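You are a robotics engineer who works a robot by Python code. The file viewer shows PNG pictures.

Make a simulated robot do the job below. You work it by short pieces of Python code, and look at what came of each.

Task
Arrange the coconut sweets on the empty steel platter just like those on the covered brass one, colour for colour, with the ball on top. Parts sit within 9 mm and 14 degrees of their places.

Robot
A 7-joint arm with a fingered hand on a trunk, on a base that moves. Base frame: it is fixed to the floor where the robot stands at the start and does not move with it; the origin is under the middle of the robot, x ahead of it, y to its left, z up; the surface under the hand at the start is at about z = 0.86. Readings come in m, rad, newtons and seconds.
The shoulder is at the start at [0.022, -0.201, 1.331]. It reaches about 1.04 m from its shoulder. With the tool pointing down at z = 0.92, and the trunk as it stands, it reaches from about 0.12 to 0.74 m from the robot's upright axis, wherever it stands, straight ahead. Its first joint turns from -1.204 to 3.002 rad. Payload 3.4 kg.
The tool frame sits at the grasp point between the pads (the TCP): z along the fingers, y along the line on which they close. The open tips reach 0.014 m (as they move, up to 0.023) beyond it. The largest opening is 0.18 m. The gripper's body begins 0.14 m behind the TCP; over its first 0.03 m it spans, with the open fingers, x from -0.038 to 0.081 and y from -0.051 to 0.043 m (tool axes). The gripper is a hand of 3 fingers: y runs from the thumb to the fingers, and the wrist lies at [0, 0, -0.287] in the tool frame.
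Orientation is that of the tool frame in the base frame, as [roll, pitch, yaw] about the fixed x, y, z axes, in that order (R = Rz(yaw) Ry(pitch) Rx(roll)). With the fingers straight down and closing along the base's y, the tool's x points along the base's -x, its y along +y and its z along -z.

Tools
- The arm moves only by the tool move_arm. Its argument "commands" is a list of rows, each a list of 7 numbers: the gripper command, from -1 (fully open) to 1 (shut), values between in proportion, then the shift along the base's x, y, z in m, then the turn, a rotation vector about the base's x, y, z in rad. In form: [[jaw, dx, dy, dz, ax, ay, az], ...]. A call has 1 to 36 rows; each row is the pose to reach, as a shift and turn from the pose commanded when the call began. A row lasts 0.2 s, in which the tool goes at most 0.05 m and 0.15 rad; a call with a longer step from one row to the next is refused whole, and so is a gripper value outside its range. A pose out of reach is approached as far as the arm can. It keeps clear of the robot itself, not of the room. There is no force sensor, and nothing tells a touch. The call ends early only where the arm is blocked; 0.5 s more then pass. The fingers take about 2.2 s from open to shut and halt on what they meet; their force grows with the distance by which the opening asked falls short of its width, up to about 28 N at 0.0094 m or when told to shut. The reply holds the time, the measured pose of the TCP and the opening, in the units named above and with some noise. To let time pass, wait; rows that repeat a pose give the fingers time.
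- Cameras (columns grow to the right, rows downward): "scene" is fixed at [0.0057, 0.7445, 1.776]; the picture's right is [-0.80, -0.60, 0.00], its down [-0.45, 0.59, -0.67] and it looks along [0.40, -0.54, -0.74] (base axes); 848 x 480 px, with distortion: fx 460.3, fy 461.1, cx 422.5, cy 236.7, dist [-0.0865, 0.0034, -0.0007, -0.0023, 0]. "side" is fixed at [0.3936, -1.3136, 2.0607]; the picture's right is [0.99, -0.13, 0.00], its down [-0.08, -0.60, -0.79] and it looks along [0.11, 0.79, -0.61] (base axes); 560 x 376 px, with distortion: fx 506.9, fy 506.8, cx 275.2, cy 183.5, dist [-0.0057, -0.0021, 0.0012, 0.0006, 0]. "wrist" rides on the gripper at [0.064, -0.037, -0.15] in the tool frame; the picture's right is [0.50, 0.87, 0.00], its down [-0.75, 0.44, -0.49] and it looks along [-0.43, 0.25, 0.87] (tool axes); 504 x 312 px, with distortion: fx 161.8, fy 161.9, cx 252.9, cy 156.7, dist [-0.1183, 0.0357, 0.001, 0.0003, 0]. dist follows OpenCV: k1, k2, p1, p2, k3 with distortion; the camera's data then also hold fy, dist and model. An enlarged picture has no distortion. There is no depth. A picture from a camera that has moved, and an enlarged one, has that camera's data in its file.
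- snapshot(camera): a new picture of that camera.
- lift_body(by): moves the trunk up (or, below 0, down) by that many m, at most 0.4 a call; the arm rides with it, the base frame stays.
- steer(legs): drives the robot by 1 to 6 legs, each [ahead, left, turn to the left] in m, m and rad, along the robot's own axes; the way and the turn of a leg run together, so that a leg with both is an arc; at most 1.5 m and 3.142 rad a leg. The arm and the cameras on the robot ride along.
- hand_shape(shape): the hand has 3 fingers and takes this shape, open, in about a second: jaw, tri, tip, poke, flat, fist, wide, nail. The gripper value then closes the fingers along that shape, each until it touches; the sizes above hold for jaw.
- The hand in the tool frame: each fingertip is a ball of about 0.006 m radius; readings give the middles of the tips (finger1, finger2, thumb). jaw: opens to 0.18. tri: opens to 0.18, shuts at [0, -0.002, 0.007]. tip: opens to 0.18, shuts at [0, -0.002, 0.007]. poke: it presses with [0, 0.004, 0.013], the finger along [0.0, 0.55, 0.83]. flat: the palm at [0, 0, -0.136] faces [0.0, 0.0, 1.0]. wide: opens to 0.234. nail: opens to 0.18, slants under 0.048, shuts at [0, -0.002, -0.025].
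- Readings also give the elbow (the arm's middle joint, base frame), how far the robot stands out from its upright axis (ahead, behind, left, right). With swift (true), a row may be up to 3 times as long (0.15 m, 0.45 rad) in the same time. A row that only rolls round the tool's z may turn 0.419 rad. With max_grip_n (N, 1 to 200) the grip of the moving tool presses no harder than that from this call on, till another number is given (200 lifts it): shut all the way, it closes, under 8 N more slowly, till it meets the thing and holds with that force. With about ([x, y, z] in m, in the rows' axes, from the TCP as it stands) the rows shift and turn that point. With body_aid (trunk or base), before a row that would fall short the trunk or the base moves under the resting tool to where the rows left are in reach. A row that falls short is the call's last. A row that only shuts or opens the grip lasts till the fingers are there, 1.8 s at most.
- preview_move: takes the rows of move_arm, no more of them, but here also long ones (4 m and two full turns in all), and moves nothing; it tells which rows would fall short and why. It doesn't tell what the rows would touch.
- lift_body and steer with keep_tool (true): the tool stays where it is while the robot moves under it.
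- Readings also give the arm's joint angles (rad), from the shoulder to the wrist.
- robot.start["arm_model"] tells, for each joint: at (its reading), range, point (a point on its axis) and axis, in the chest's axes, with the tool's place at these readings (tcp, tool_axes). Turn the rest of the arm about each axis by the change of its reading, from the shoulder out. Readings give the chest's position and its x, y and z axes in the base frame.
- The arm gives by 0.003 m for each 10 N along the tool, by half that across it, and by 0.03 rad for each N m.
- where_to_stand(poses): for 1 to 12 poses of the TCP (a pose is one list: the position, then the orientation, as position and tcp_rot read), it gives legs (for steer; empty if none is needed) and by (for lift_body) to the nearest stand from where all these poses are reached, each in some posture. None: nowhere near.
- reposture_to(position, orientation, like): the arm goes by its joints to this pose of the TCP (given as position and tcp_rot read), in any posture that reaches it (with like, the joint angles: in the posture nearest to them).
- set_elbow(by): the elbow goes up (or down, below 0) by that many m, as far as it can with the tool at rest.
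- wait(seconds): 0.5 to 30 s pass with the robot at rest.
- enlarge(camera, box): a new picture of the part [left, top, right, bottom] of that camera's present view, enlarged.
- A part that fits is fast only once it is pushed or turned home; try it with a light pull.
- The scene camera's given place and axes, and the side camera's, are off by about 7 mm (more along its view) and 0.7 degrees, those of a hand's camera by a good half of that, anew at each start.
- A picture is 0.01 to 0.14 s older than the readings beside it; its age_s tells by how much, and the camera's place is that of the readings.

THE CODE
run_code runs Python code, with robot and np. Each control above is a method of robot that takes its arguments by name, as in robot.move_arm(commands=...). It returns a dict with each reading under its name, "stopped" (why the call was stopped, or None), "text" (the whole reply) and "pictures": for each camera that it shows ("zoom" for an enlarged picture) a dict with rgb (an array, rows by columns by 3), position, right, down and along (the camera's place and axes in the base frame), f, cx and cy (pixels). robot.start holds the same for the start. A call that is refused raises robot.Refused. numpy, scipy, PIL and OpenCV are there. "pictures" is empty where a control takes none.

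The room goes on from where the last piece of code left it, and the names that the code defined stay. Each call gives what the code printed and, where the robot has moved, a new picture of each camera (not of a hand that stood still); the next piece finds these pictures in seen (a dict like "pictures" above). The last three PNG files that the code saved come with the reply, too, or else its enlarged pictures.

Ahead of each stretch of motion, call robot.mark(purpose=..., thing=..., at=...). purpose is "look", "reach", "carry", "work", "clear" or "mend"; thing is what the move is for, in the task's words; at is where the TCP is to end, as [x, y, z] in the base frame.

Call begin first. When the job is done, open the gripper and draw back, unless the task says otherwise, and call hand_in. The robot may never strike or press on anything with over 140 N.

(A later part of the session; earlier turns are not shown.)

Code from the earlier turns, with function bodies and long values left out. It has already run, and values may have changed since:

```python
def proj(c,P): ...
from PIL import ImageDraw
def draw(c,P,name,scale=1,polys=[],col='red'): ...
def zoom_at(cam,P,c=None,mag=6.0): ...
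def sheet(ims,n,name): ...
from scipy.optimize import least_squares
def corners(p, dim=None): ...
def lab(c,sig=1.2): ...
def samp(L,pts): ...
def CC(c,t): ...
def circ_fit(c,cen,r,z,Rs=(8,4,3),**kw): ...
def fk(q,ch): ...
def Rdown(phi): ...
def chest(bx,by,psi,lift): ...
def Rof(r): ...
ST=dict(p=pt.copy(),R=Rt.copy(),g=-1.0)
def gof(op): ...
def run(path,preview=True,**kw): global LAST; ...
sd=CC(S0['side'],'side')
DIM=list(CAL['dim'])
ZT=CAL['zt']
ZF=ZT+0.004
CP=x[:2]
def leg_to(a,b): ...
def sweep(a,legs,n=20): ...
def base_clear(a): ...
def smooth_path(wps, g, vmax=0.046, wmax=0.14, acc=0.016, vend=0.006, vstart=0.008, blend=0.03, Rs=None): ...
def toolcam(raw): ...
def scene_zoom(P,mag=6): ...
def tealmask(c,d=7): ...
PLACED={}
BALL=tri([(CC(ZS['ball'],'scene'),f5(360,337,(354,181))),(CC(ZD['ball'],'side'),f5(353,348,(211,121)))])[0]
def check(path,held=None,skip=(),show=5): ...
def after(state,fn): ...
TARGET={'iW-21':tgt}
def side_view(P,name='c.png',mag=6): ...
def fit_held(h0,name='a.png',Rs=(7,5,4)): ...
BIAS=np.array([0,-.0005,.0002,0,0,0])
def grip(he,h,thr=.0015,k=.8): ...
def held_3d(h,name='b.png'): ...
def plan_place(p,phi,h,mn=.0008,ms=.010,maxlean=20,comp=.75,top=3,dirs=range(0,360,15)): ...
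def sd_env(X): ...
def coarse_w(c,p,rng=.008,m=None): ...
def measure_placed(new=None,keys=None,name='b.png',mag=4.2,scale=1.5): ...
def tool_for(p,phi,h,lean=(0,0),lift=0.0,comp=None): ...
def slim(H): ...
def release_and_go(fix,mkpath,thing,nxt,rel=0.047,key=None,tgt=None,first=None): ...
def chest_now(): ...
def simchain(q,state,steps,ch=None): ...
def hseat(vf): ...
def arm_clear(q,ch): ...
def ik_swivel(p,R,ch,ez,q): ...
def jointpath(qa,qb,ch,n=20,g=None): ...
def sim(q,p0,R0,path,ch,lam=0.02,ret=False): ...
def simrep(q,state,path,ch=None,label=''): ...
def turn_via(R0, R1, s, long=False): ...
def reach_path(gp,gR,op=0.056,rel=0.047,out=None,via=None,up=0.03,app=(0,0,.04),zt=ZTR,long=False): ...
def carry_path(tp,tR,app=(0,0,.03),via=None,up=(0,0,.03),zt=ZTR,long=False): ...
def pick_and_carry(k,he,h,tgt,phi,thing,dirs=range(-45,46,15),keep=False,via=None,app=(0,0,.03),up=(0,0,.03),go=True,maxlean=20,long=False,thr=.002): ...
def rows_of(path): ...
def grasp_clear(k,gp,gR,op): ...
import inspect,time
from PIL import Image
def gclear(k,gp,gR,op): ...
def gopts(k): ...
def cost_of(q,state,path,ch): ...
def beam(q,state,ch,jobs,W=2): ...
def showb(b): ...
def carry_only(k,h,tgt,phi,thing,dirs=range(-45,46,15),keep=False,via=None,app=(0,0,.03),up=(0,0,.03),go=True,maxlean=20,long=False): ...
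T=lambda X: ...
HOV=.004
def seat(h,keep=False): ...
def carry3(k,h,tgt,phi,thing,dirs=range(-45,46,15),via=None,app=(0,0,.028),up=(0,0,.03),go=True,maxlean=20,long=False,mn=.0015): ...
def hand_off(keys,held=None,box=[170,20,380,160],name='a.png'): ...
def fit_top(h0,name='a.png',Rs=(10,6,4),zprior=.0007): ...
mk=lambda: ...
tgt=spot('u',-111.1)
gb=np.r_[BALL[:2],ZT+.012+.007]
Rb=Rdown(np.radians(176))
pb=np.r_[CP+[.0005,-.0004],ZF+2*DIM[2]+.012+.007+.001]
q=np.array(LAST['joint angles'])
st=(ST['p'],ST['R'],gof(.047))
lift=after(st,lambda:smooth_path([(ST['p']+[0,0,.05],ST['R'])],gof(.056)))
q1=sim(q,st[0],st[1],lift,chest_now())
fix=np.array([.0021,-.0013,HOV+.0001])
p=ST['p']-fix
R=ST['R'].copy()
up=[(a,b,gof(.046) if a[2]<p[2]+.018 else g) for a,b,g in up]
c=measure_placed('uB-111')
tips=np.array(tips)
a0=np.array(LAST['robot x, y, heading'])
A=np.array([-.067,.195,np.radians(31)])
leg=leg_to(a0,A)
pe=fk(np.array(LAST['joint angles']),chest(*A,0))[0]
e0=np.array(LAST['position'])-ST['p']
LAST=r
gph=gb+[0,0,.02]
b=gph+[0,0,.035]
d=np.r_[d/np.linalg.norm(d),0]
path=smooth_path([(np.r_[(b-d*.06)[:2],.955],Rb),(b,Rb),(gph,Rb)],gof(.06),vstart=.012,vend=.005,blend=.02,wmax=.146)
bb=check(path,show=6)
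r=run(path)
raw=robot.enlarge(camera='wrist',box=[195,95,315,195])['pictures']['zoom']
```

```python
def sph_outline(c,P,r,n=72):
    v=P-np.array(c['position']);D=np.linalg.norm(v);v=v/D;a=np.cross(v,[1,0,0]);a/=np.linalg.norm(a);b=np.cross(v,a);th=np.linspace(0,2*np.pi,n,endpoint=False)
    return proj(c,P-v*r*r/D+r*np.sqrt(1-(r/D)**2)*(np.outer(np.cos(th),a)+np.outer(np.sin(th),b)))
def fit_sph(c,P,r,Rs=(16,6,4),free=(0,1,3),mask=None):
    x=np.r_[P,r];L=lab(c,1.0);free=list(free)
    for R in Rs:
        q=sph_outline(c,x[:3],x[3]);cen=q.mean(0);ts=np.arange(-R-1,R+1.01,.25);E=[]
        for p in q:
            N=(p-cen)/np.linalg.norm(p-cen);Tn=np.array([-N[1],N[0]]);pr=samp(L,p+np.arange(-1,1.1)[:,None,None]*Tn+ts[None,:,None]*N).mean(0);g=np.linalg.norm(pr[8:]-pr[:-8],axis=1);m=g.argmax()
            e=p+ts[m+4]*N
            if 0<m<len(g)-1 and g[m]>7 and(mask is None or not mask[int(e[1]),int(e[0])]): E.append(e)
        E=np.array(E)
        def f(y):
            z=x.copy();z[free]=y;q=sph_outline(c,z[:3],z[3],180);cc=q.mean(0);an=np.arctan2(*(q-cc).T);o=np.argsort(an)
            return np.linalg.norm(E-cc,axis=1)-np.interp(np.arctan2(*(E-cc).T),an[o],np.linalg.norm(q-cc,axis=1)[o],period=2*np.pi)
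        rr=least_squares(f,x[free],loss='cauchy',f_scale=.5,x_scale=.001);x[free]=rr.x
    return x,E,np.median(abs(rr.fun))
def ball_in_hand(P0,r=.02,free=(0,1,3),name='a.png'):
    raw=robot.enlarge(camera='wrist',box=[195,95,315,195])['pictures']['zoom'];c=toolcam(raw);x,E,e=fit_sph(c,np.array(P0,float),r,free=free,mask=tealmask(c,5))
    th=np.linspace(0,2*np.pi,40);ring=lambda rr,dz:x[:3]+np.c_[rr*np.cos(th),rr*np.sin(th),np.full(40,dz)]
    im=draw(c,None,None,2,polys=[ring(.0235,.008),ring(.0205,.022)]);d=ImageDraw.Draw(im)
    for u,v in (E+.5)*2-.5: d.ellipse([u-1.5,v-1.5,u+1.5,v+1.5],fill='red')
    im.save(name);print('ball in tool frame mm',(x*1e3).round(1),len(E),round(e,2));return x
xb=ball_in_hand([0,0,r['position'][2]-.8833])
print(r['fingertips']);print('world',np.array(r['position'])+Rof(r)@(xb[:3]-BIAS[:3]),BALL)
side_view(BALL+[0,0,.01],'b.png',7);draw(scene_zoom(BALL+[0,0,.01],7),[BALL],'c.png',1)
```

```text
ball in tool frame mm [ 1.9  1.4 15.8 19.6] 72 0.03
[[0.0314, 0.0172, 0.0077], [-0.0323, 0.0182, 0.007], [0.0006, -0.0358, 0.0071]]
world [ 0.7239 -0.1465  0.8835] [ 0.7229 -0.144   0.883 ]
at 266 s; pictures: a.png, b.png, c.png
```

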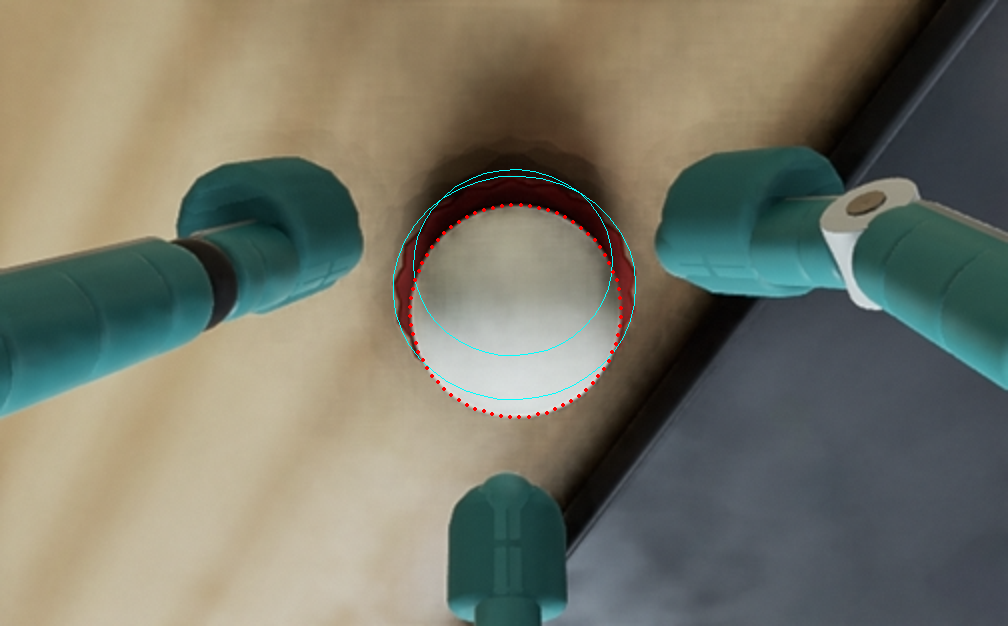

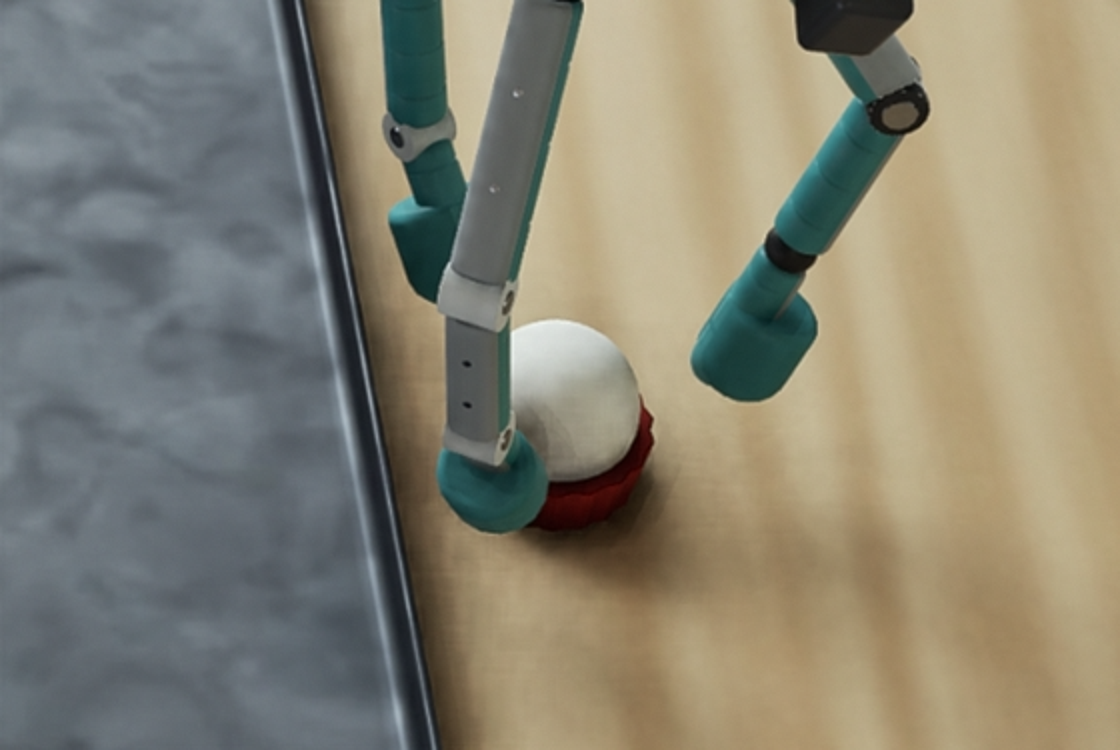

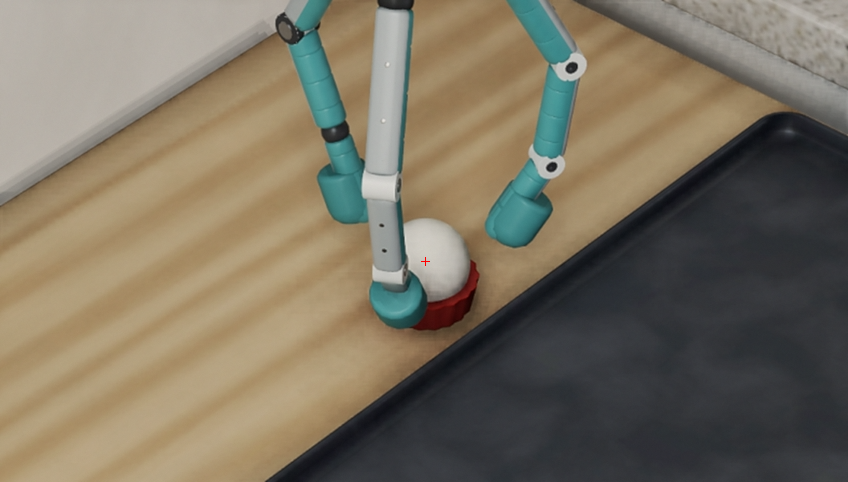

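```python
R=ST['R'];g=ST['g'];base=ST['p']+R@[.0015,.0021,0]+[0,0,-.019]
path=[(base+[0,0,.013],R,g),(base+[0,0,.005],R,g),(base,R,g),(base,R,1.0)]
robot.mark(purpose='reach',thing='ball',at=[float(v) for v in base]);r=run(path,max_grip_n=5);print(r['fingertips'],r['position'])
xb1=ball_in_hand([0,0,r['position'][2]-.8833]);side_view(BALL,'b.png',7);draw(scene_zoom(BALL,7),[BALL],'c.png',1)
```

```text
t 269.3 stop None poserr mm [ 2.3 -0.2  2. ] rot [-0.001  0.001 -0.001] w 0.0428 q [0.963, 1.166, -0.967, 0.688, -1.744, 1.405, 0.082] el [0.3671, -0.1777, 1.2422]
[[0.0228, 0.0123, 0.007], [-0.0247, 0.014, 0.0071], [-0.0003, -0.0272, 0.007]] [0.723, -0.1455, 0.8833]
ball in tool frame mm [-1.3  1.7  0.  20. ] 62 0.21
at 269 s; pictures: scene, wrist, side, a.png, b.png, c.png
```

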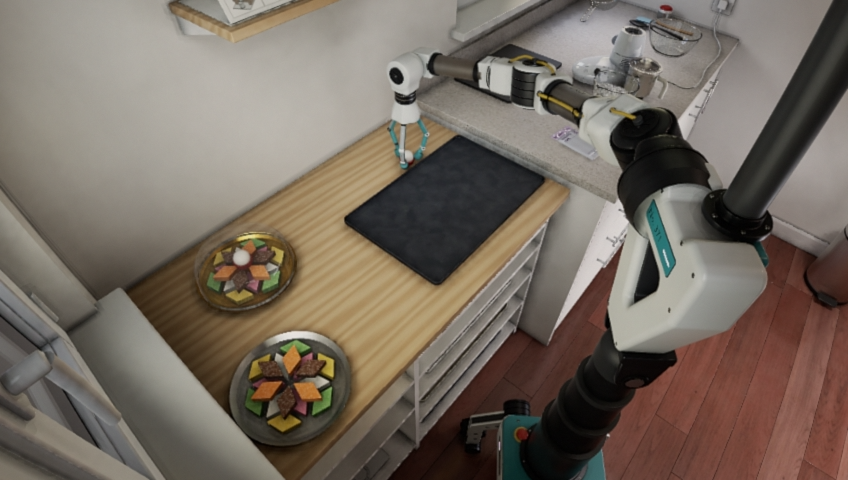

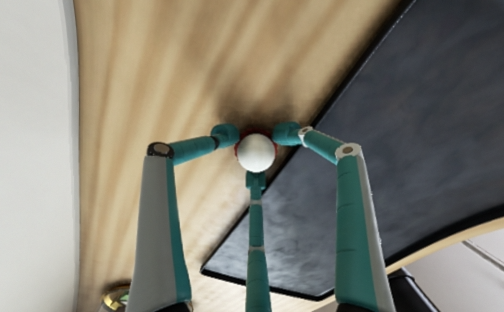

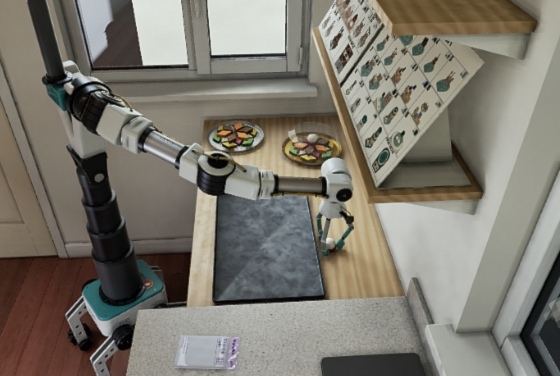

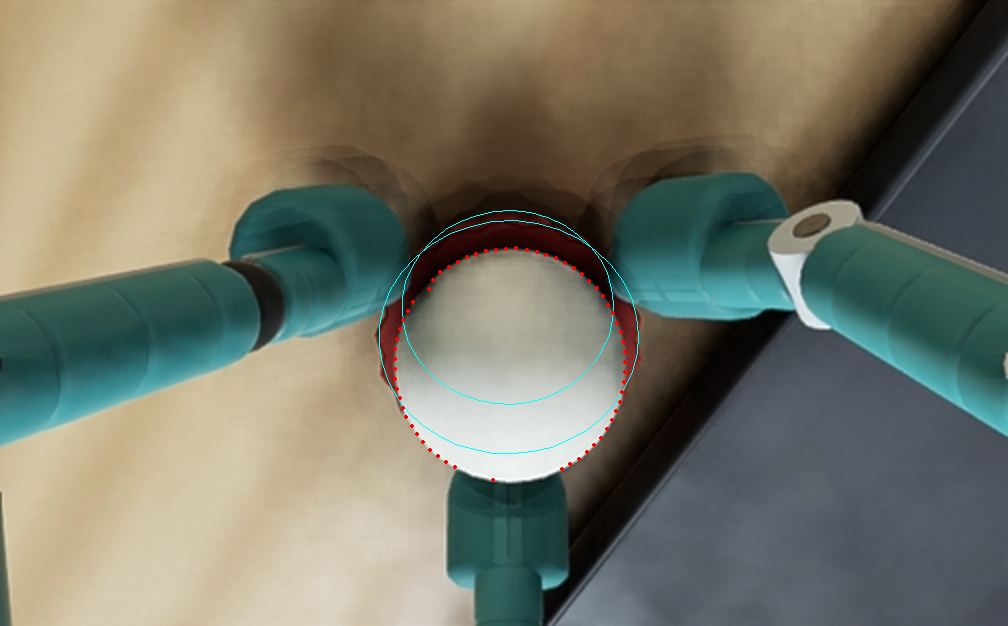

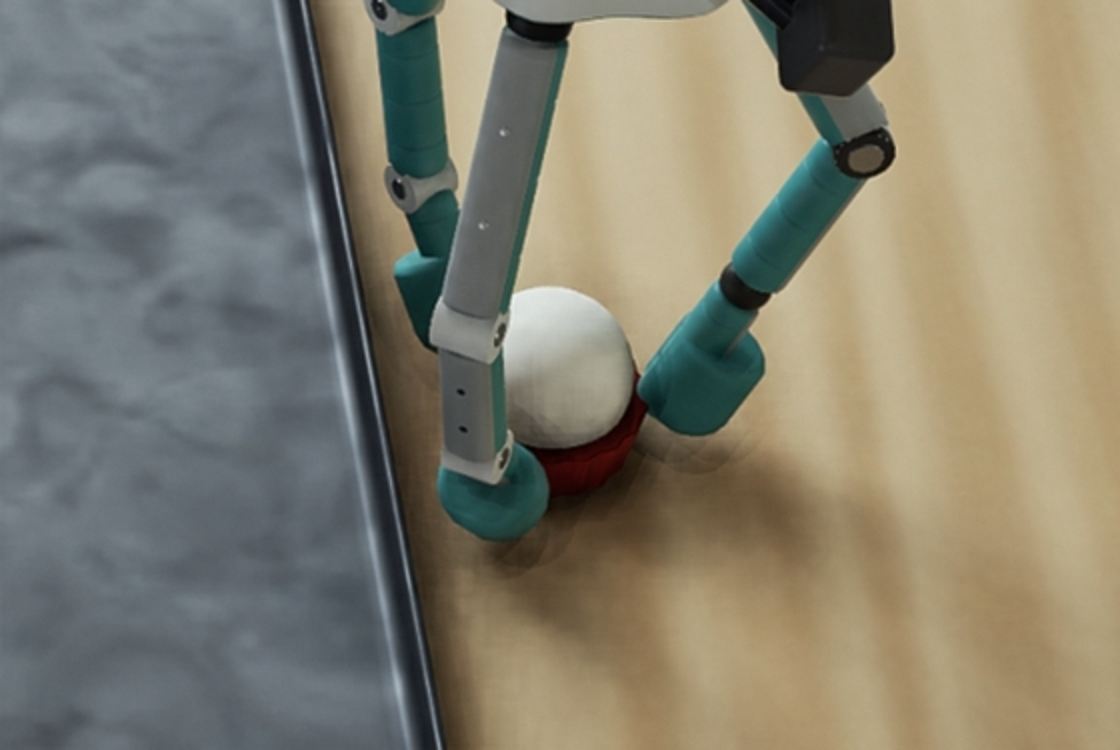

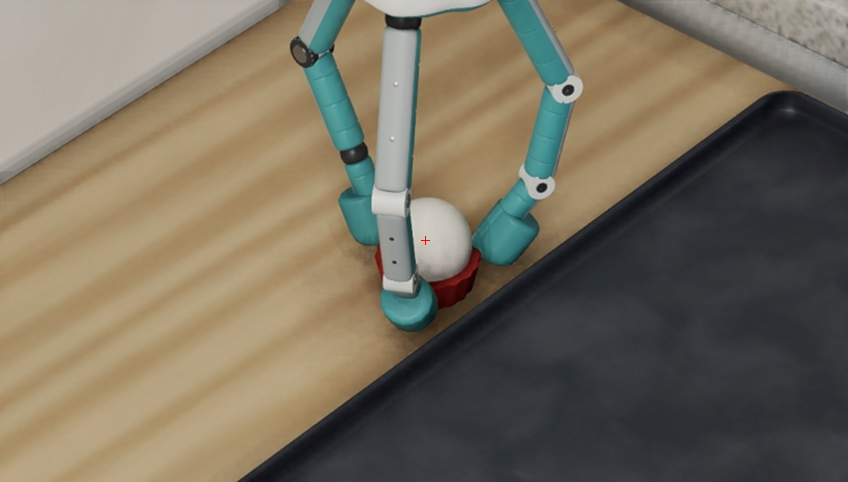

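```python
BALL0=BALL.copy();BALL=None
path=smooth_path([(ST['p']+[0,0,.035],ST['R'])],1.0,vstart=.004,vend=.010,acc=.005)
robot.mark(purpose='carry',thing='ball',at=[float(v) for v in pb]);r=run(path);print(r['fingertips'],r['position'])
xb2=ball_in_hand([-.001,.001,0],free=(0,1,2));side_view(ST['p'],'b.png',7);draw(scene_zoom(ST['p'],7),None,'c.png',1)
```

```text
t 270.6 stop None poserr mm [1.7 2.1 0.6] rot [-0.001 -0.001 -0.001] w 0.0428 q [1.009, 1.203, -0.965, 0.745, -1.758, 1.466, 0.106] el [0.3647, -0.1837, 1.2539]
[[0.0228, 0.0123, 0.007], [-0.0247, 0.014, 0.0071], [-0.0003, -0.0272, 0.007]] [0.7224, -0.1432, 0.9169]
ball in tool frame mm [-1.1  1.6 -0.5 20. ] 63 0.23
at 271 s; pictures: scene, wrist, side, a.png, b.png, c.png
```

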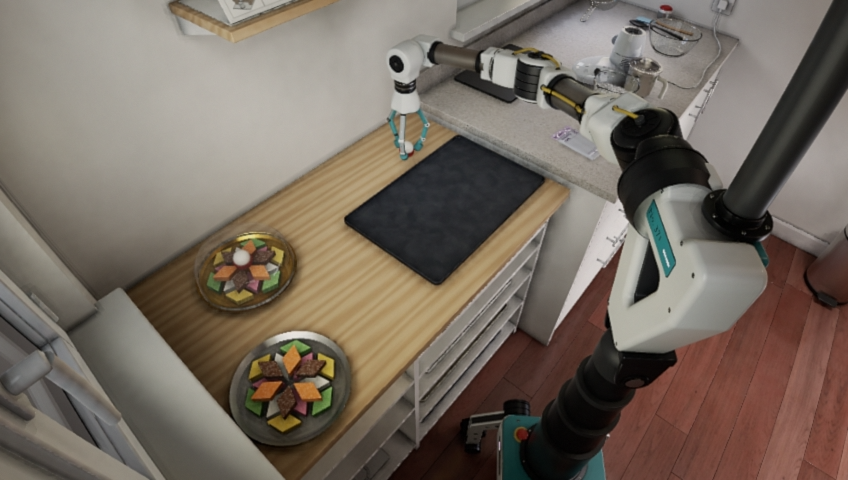

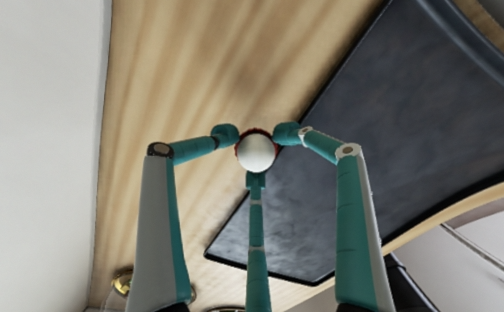

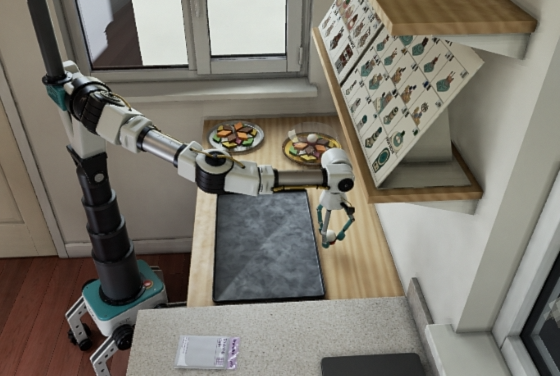

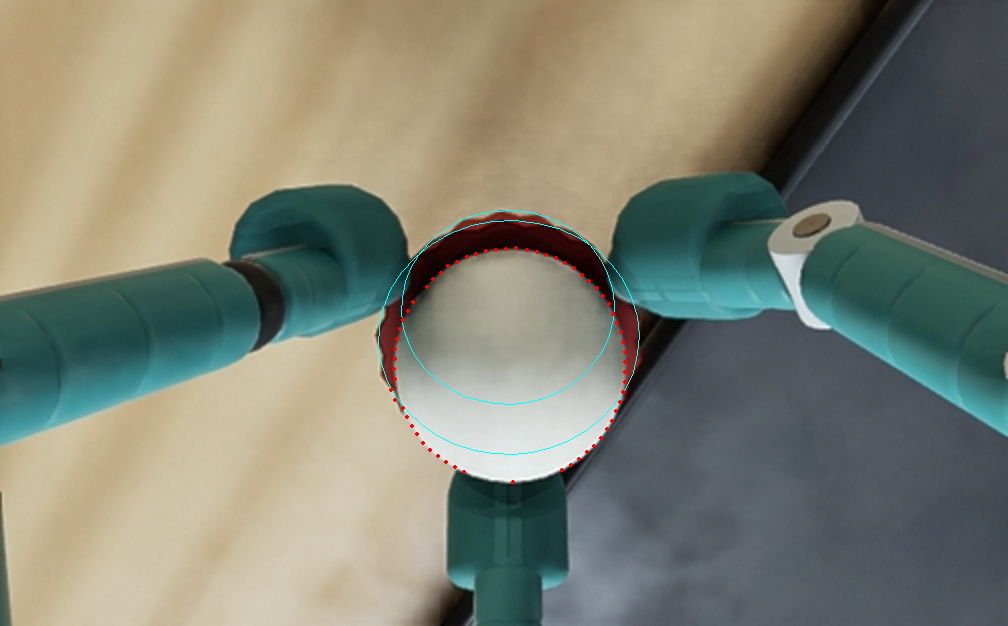

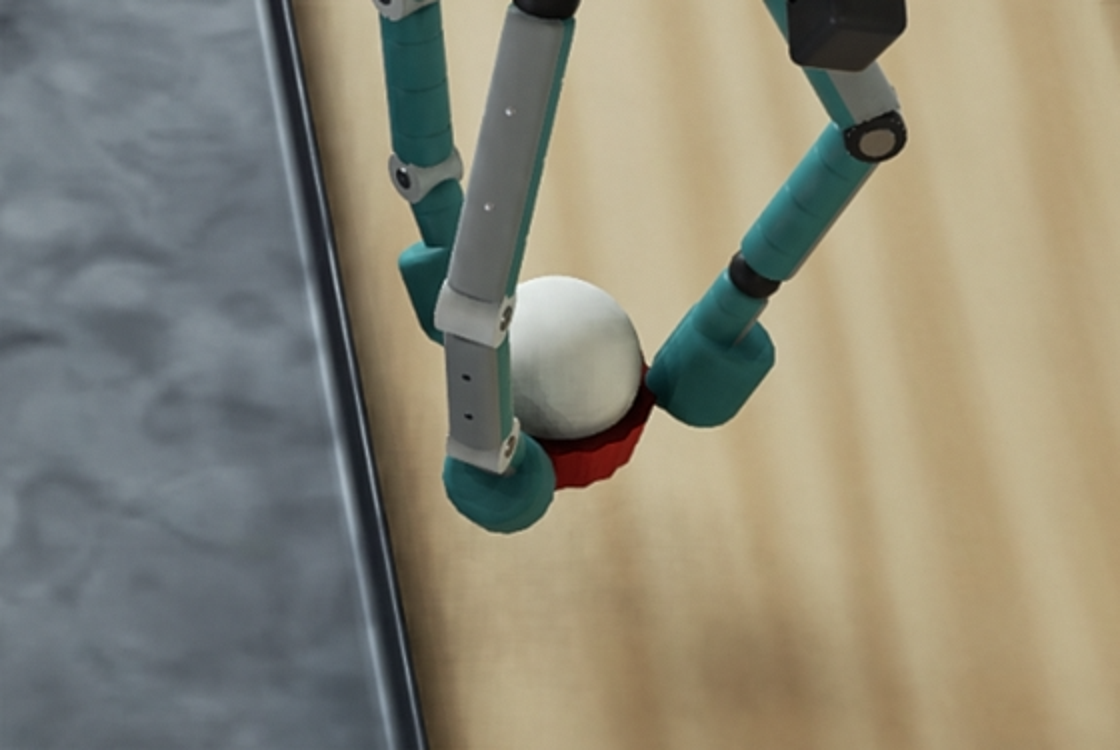

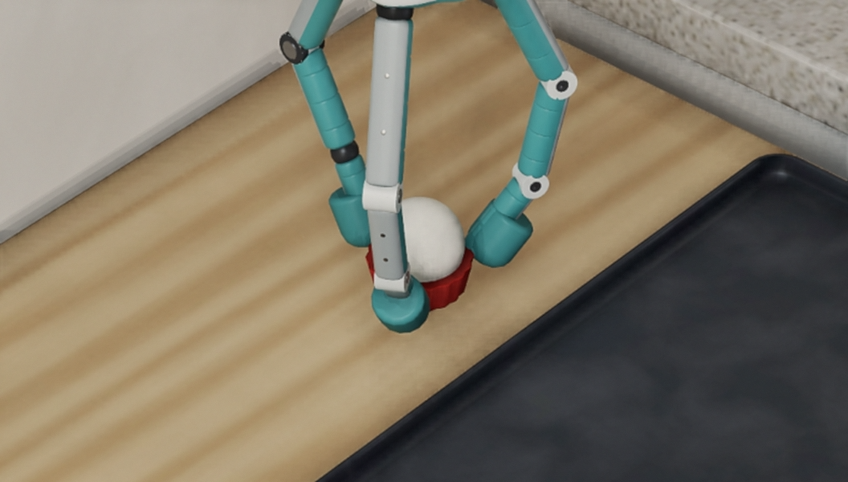

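```python
BT=np.r_[CP+[.0008,-.0009],ZF+2*DIM[2]+.022];R=ST['R']
tp=BT-R@(xb2[:3]-BIAS[:3])-[.0035,0,0];hv=tp+[0,0,.008];b=hv+[0,0,.028];d=(b-ST['p'])[:2];d=np.r_[d/np.linalg.norm(d),0]
path=smooth_path([(np.r_[(ST['p']+d*.06)[:2],.962],R),(np.r_[(b-d*.04)[:2],.962],R),(b,R),(hv,R)],1.0,vstart=.01,vend=.004,blend=.02,acc=.012)
bb=check(path,show=6);simrep(LAST['joint angles'],(ST['p'],ST['R']),path);assert min(v[0] for v in bb.values())>.004
robot.mark(purpose='carry',thing='ball',at=[float(v) for v in tp]);r=run(path);print(r['fingertips'],r['position'])
xb3=ball_in_hand(xb2[:3],free=(0,1,2))
xo=hand_off([k for k in PLACED],box=[170,60,380,220],name='c.png');Bw=ST['p']+xo[:3]+R@(xb3[:3]-BIAS[:3]);print('ball off (wrist)',((Bw-BT)*1e3).round(1))
cs=scene_zoom(Bw,7);cd=CC(zoom_at('side',Bw,sd,7),'side')
sheet([draw(cs,[Bw],None,1,polys=[]),draw(cd,[Bw],None,1)],2,'b.png')
```

```text
rows 23 clear: uB129 10.6@22, uB-111 10.6@22, uB9 12.8@22, uO-51 16.0@22, uO-171 16.6@22, uO69 17.7@22
 end q [ 1.26  0.05 -1.15  0.8  -2.09  1.63  1.28] | margins [1.68 0.45 1.42 0.75 0.77 0.27 1.69] min|J6| 1.48 room [0.099 0.143 0.09 ] dq 0.12 err 0.000 rows 23
t 276.4 stop None poserr mm [ 0.5  1.1 -0.2] rot [-0.001 -0.001 -0.001] w 0.042 q [1.258, 0.07, -1.182, 0.822, -2.054, 1.606, 1.297] el [0.374, 0.2308, 1.2151]
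[[0.0228, 0.0123, 0.007], [-0.0247, 0.014, 0.0071], [-0.0003, -0.0272, 0.007]] [0.4619, 0.5793, 0.9241]
ball in tool frame mm [-1.4  1.  -0.6 20. ] 63 0.2
hand off mm [2.9 0.1 0.7] yaw -0.2 [18, 34, 23, 10, 9, 12, 19, 45, 43, 1, 37, 17, 44, 21, 29, 33, 52, 42] 0.44
ball off (wrist) [-0.1  0.4  8.8]
at 276 s; pictures: scene, wrist, side, a.png, c.png, b.png
```

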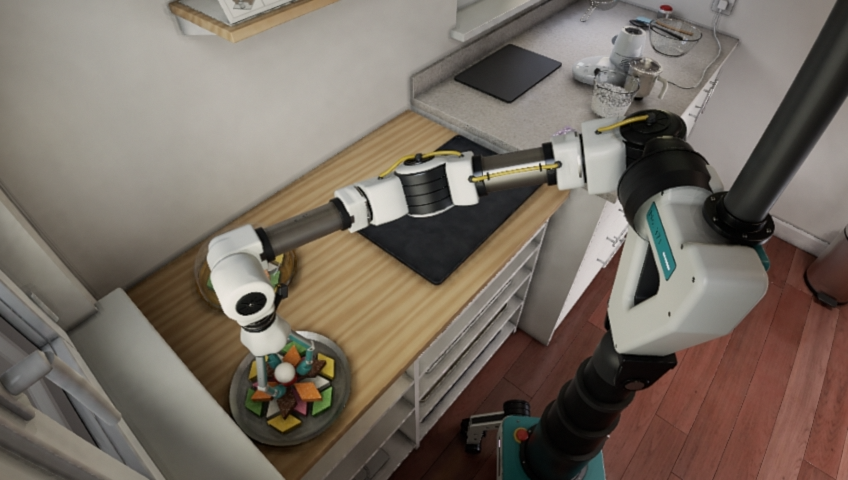

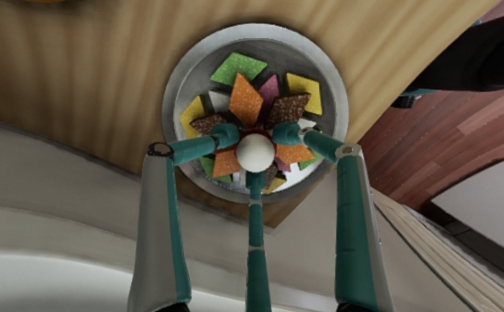

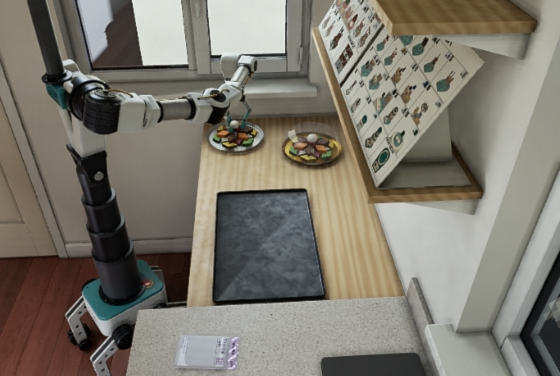

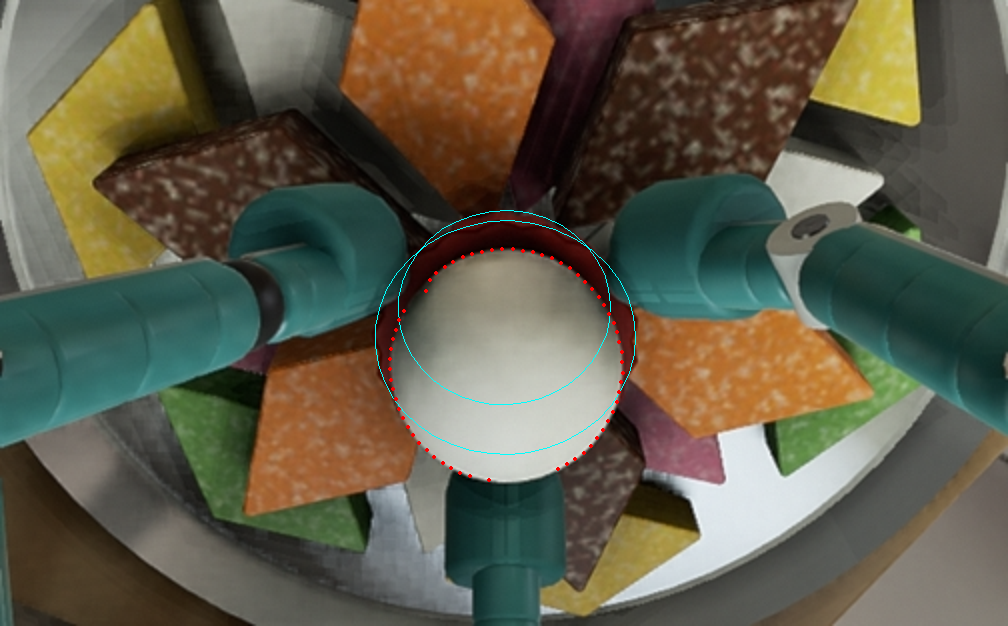

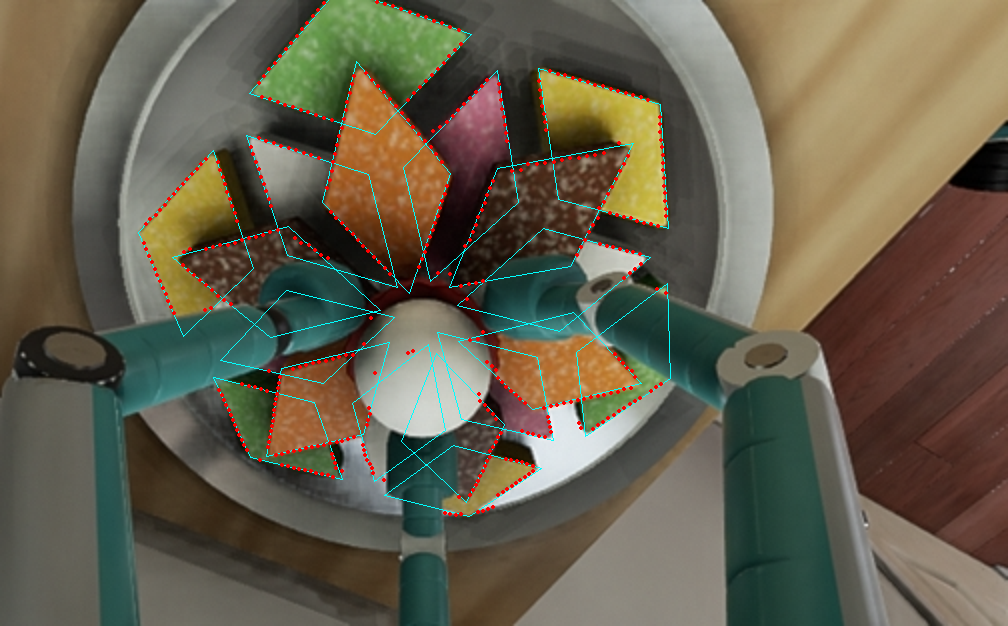

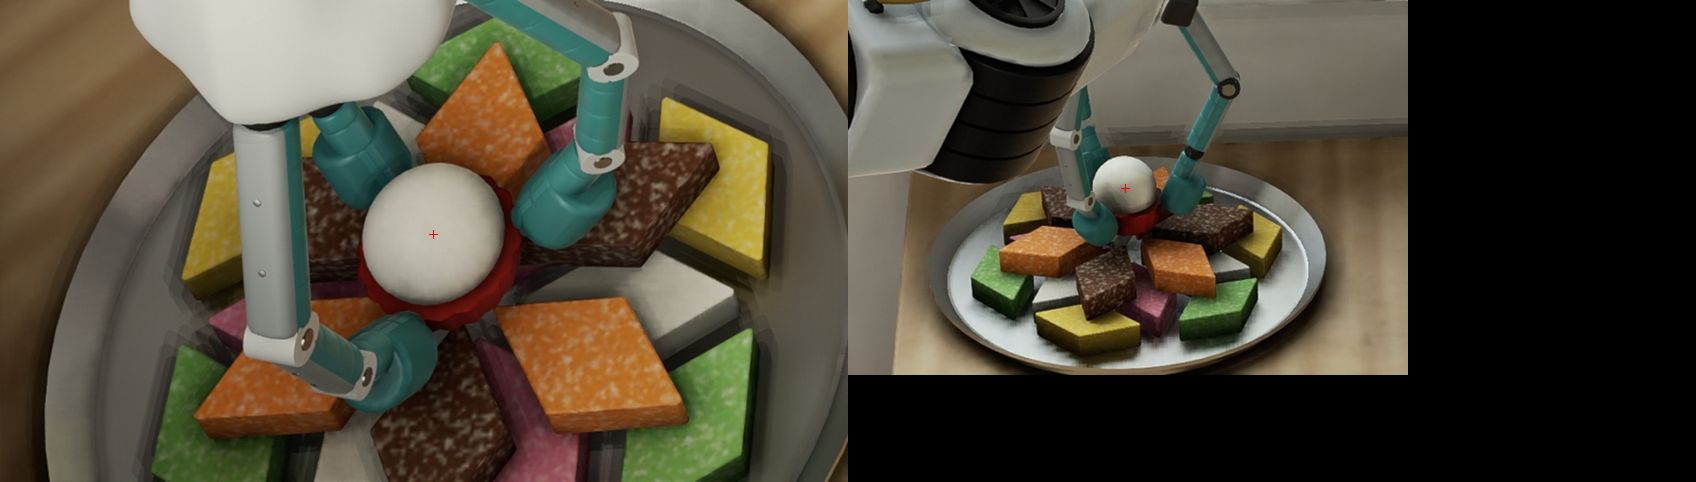

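```python
p=ST['p'].copy();R=ST['R'];path=[(p+[0,-.0002,-.004],R,1.0),(p+[0,-.0003,-.0066],R,1.0),(p+[0,-.0003,-.0078],R,1.0)]
robot.mark(purpose='carry',thing='ball',at=[float(v) for v in path[-1][0]]);r=run(path);print(r['fingertips'],r['position'])
xb3=ball_in_hand(xb3[:3],free=(0,1,2))
xo=hand_off([k for k in PLACED],box=[170,60,380,220],name='c.png');Bw=ST['p']+xo[:3]+R@(xb3[:3]-BIAS[:3]);print('ball off (wrist)',((Bw-BT)*1e3).round(1))
side_view(Bw-[0,0,.02],'b.png',9)
```

```text
t 277.4 stop None poserr mm [0.5 2.  1.8] rot [-0.001  0.001 -0.001] w 0.042 q [1.253, 0.066, -1.185, 0.812, -2.058, 1.595, 1.292] el [0.3701, 0.232, 1.2123]
[[0.0228, 0.0123, 0.007], [-0.0247, 0.014, 0.0071], [-0.0003, -0.0272, 0.007]] [0.4619, 0.5799, 0.9183]
ball in tool frame mm [-1.4  1.  -0.6 20. ] 64 0.24
hand off mm [3.3 0.6 1.8] yaw -0.2 [18, 36, 26, 9, 8, 12, 20, 44, 42, 3, 34, 14, 46, 24, 26, 34, 50, 40] 0.43
ball off (wrist) [0.4 0.6 2. ]
at 277 s; pictures: scene, wrist, side, a.png, c.png, b.png
```

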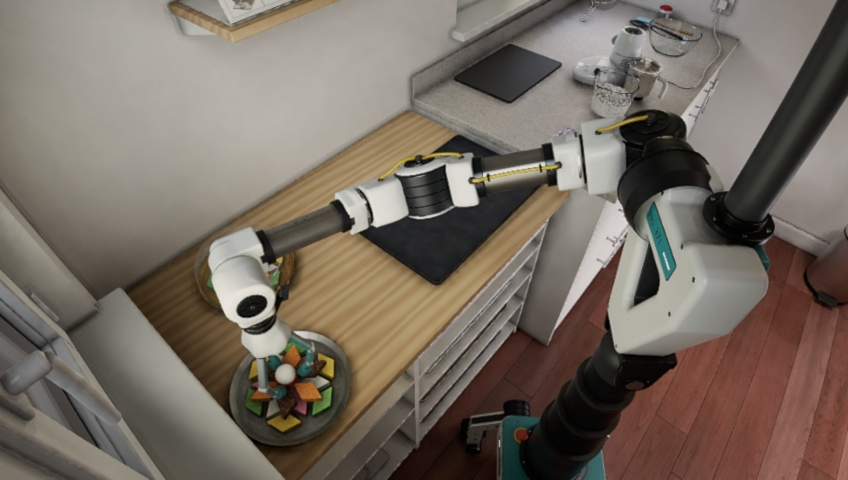

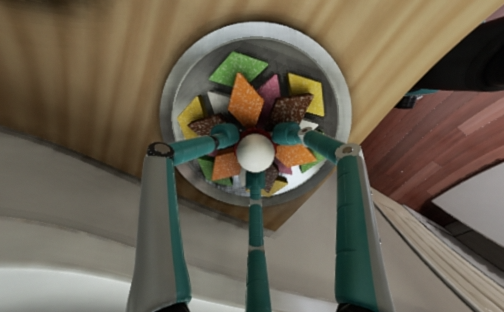

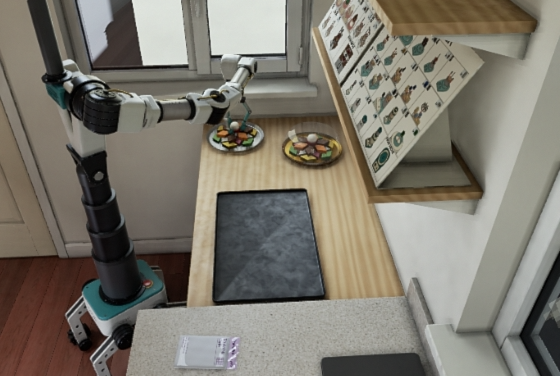

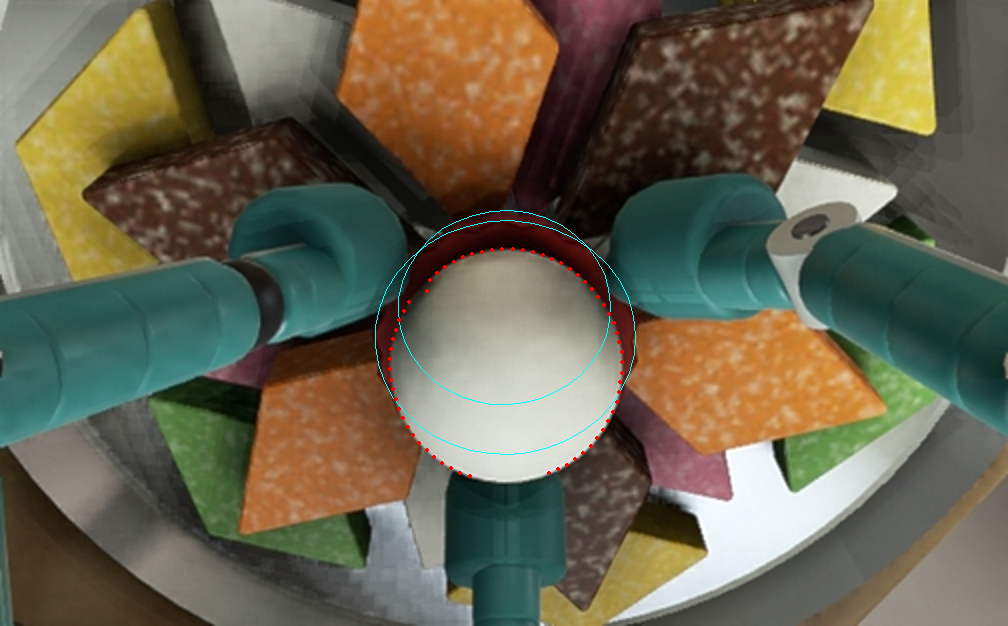

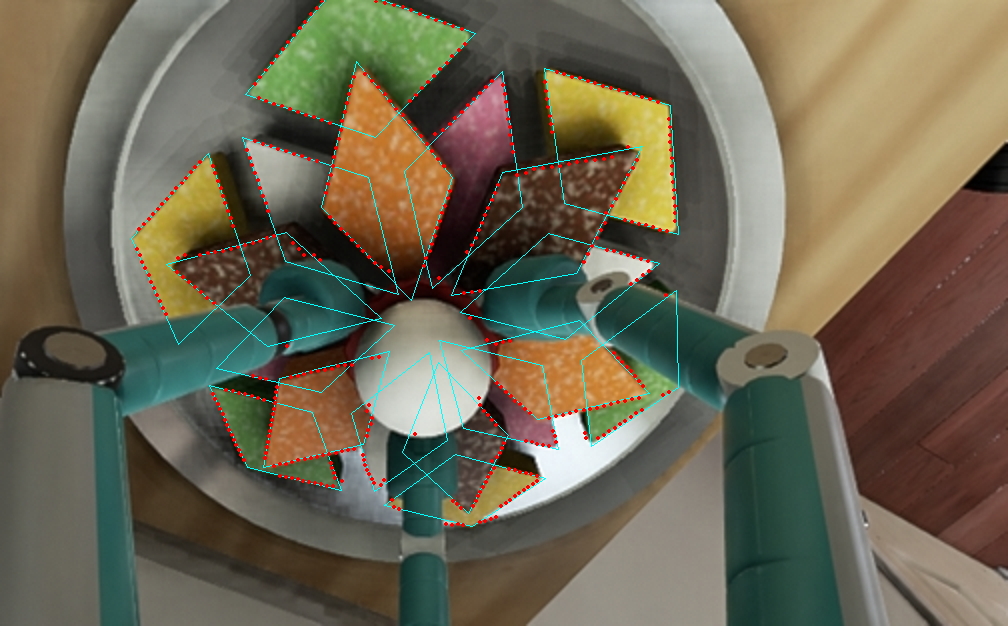

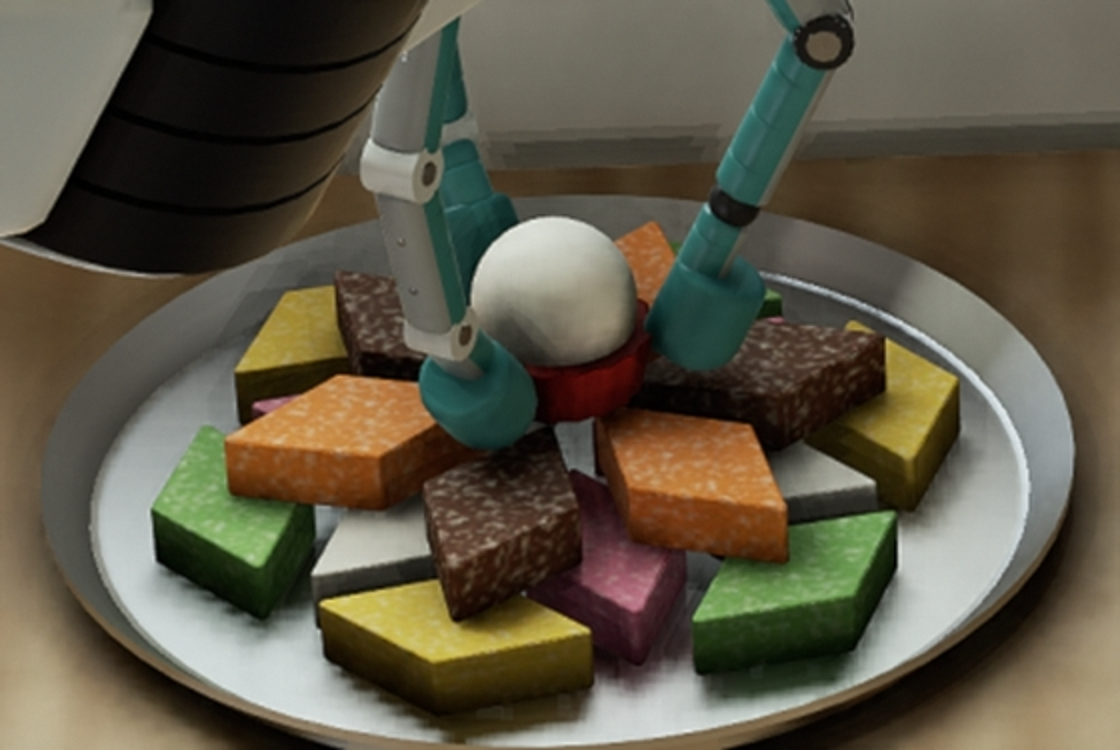

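```python
p=ST['p']+[0,-.0003,-.0014];R=ST['R'].copy()
robot.mark(purpose='carry',thing='ball',at=[float(v) for v in p])
r=run([(p,R,1.0)])
end=np.array([.45,.33,1.02]);BALL=BT.copy()
up=after((p,R,gof(.06)),lambda:smooth_path([(p+[0,0,.07],R),(end,R)],gof(.09),vstart=.006,vend=.012,blend=.02))
up=[(a,b,gof(.06) if a[2]<p[2]+.03 else g) for a,b,g in up]
bb=after((p,R,gof(.06)),lambda:check(up,show=6));simrep(LAST['joint angles'],(p,R),up);assert min(v[0] for v in bb.values())>.002
robot.mark(purpose='clear',thing='ball',at=[float(v) for v in end]);r=run([(p,R,gof(.047)),(p,R,gof(.06))]+up)
c=measure_placed();side_view(BT-[0,0,.02],'c.png',7)
cs=scene_zoom(BT,7);cd=CC(zoom_at('side',BT,sd,7),'side')
xs,E,e=fit_sph(cs,BT,.02,Rs=(10,5,3),free=(0,1,3));print('ball vs platter centre, mm',((xs[:2]-CP)*1e3).round(1),xs[3],e)
xd,E,e=fit_sph(cd,np.r_[xs[:2],BT[2]],.02,Rs=(6,4,3),free=(0,2,3));print('side',((xd[:3]-np.r_[CP,BT[2]])*1e3).round(1),xd[3],e)
draw(scene_zoom(np.r_[CP,ZF+.02],4.2),None,None,2).crop((330,0,1400,964)).save('a.png')
```

```text
t 278.1 stop None poserr mm [0.8 1.1 1. ] rot [-0.001 -0.001 -0.001] w 0.0419 q [1.251, 0.066, -1.185, 0.81, -2.058, 1.592, 1.29] el [0.3701, 0.232, 1.2123]
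rows 11 clear: uB129 4.1@0, uB-111 4.1@0, ball 4.7@0, uB9 6.5@0, uO-51 11.7@0, uO-171 13.9@0
 end q [ 1.19  0.73 -1.06  1.7  -1.84  1.84  1.48] | margins [1.65 0.47 1.38 0.78 0.81 0.17 1.52] min|J6| 1.60 room [0.189 0.387 0.091] dq 0.17 err 0.000 rows 11
t 282.2 stop None poserr mm [0.4 1.  3.2] rot [-0.001 -0.001 -0.001] w 0.0895 q [1.232, 0.738, -1.119, 1.705, -1.806, 1.812, 1.496] el [0.4284, -0.0154, 1.2362]
iW-21 (0.3,-0.1) -0.4° n10 e0.00
oG69 (-0.4,-3.6) -0.3° n35 e0.02
oY129 (0.9,0.2) -0.8° n37 e0.08
iW99 (-4.7,-1.0) -2.1° n23 e0.23
iP159 (2.2,-0.5) 1.9° n28 e0.08
iW-141 (-0.3,-0.6) 1.7° n28 e0.08
iP-81 (0.6,0.9) 0.6° n13 e0.02
oG-51 (0.9,0.6) -0.5° n42 e0.02
oY-111 (-0.4,1.6) 2.6° n42 e0.24
iP39 (-2.1,-0.5) 1.5° n13 e0.23
oY9 (-0.3,1.1) -2.0° n41 e0.22
oG-171 (0.7,-0.9) 0.1° n41 e0.19
uO69 (2.6,-1.2) 1.7° n56 e0.24
uB129 (-0.0,-2.3) -2.4° n43 e0.29
uB9 (3.2,-0.8) 1.5° n33 e0.22
uO-171 (-1.0,-0.4) 2.5° n50 e0.24
uO-51 (1.0,-0.4) -0.9° n38 e0.13
uB-111 (1.3,-4.4) -3.1° n52 e0.26
ball vs platter centre, mm [ 2.4 -1.2] 0.019903175494742232 0.22962041548213108
side [ 3.9 -1.2  0.3] 0.01902646548924471 0.5306920963594983
at 282 s; pictures: scene, wrist, side, b.png, c.png, a.png
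```

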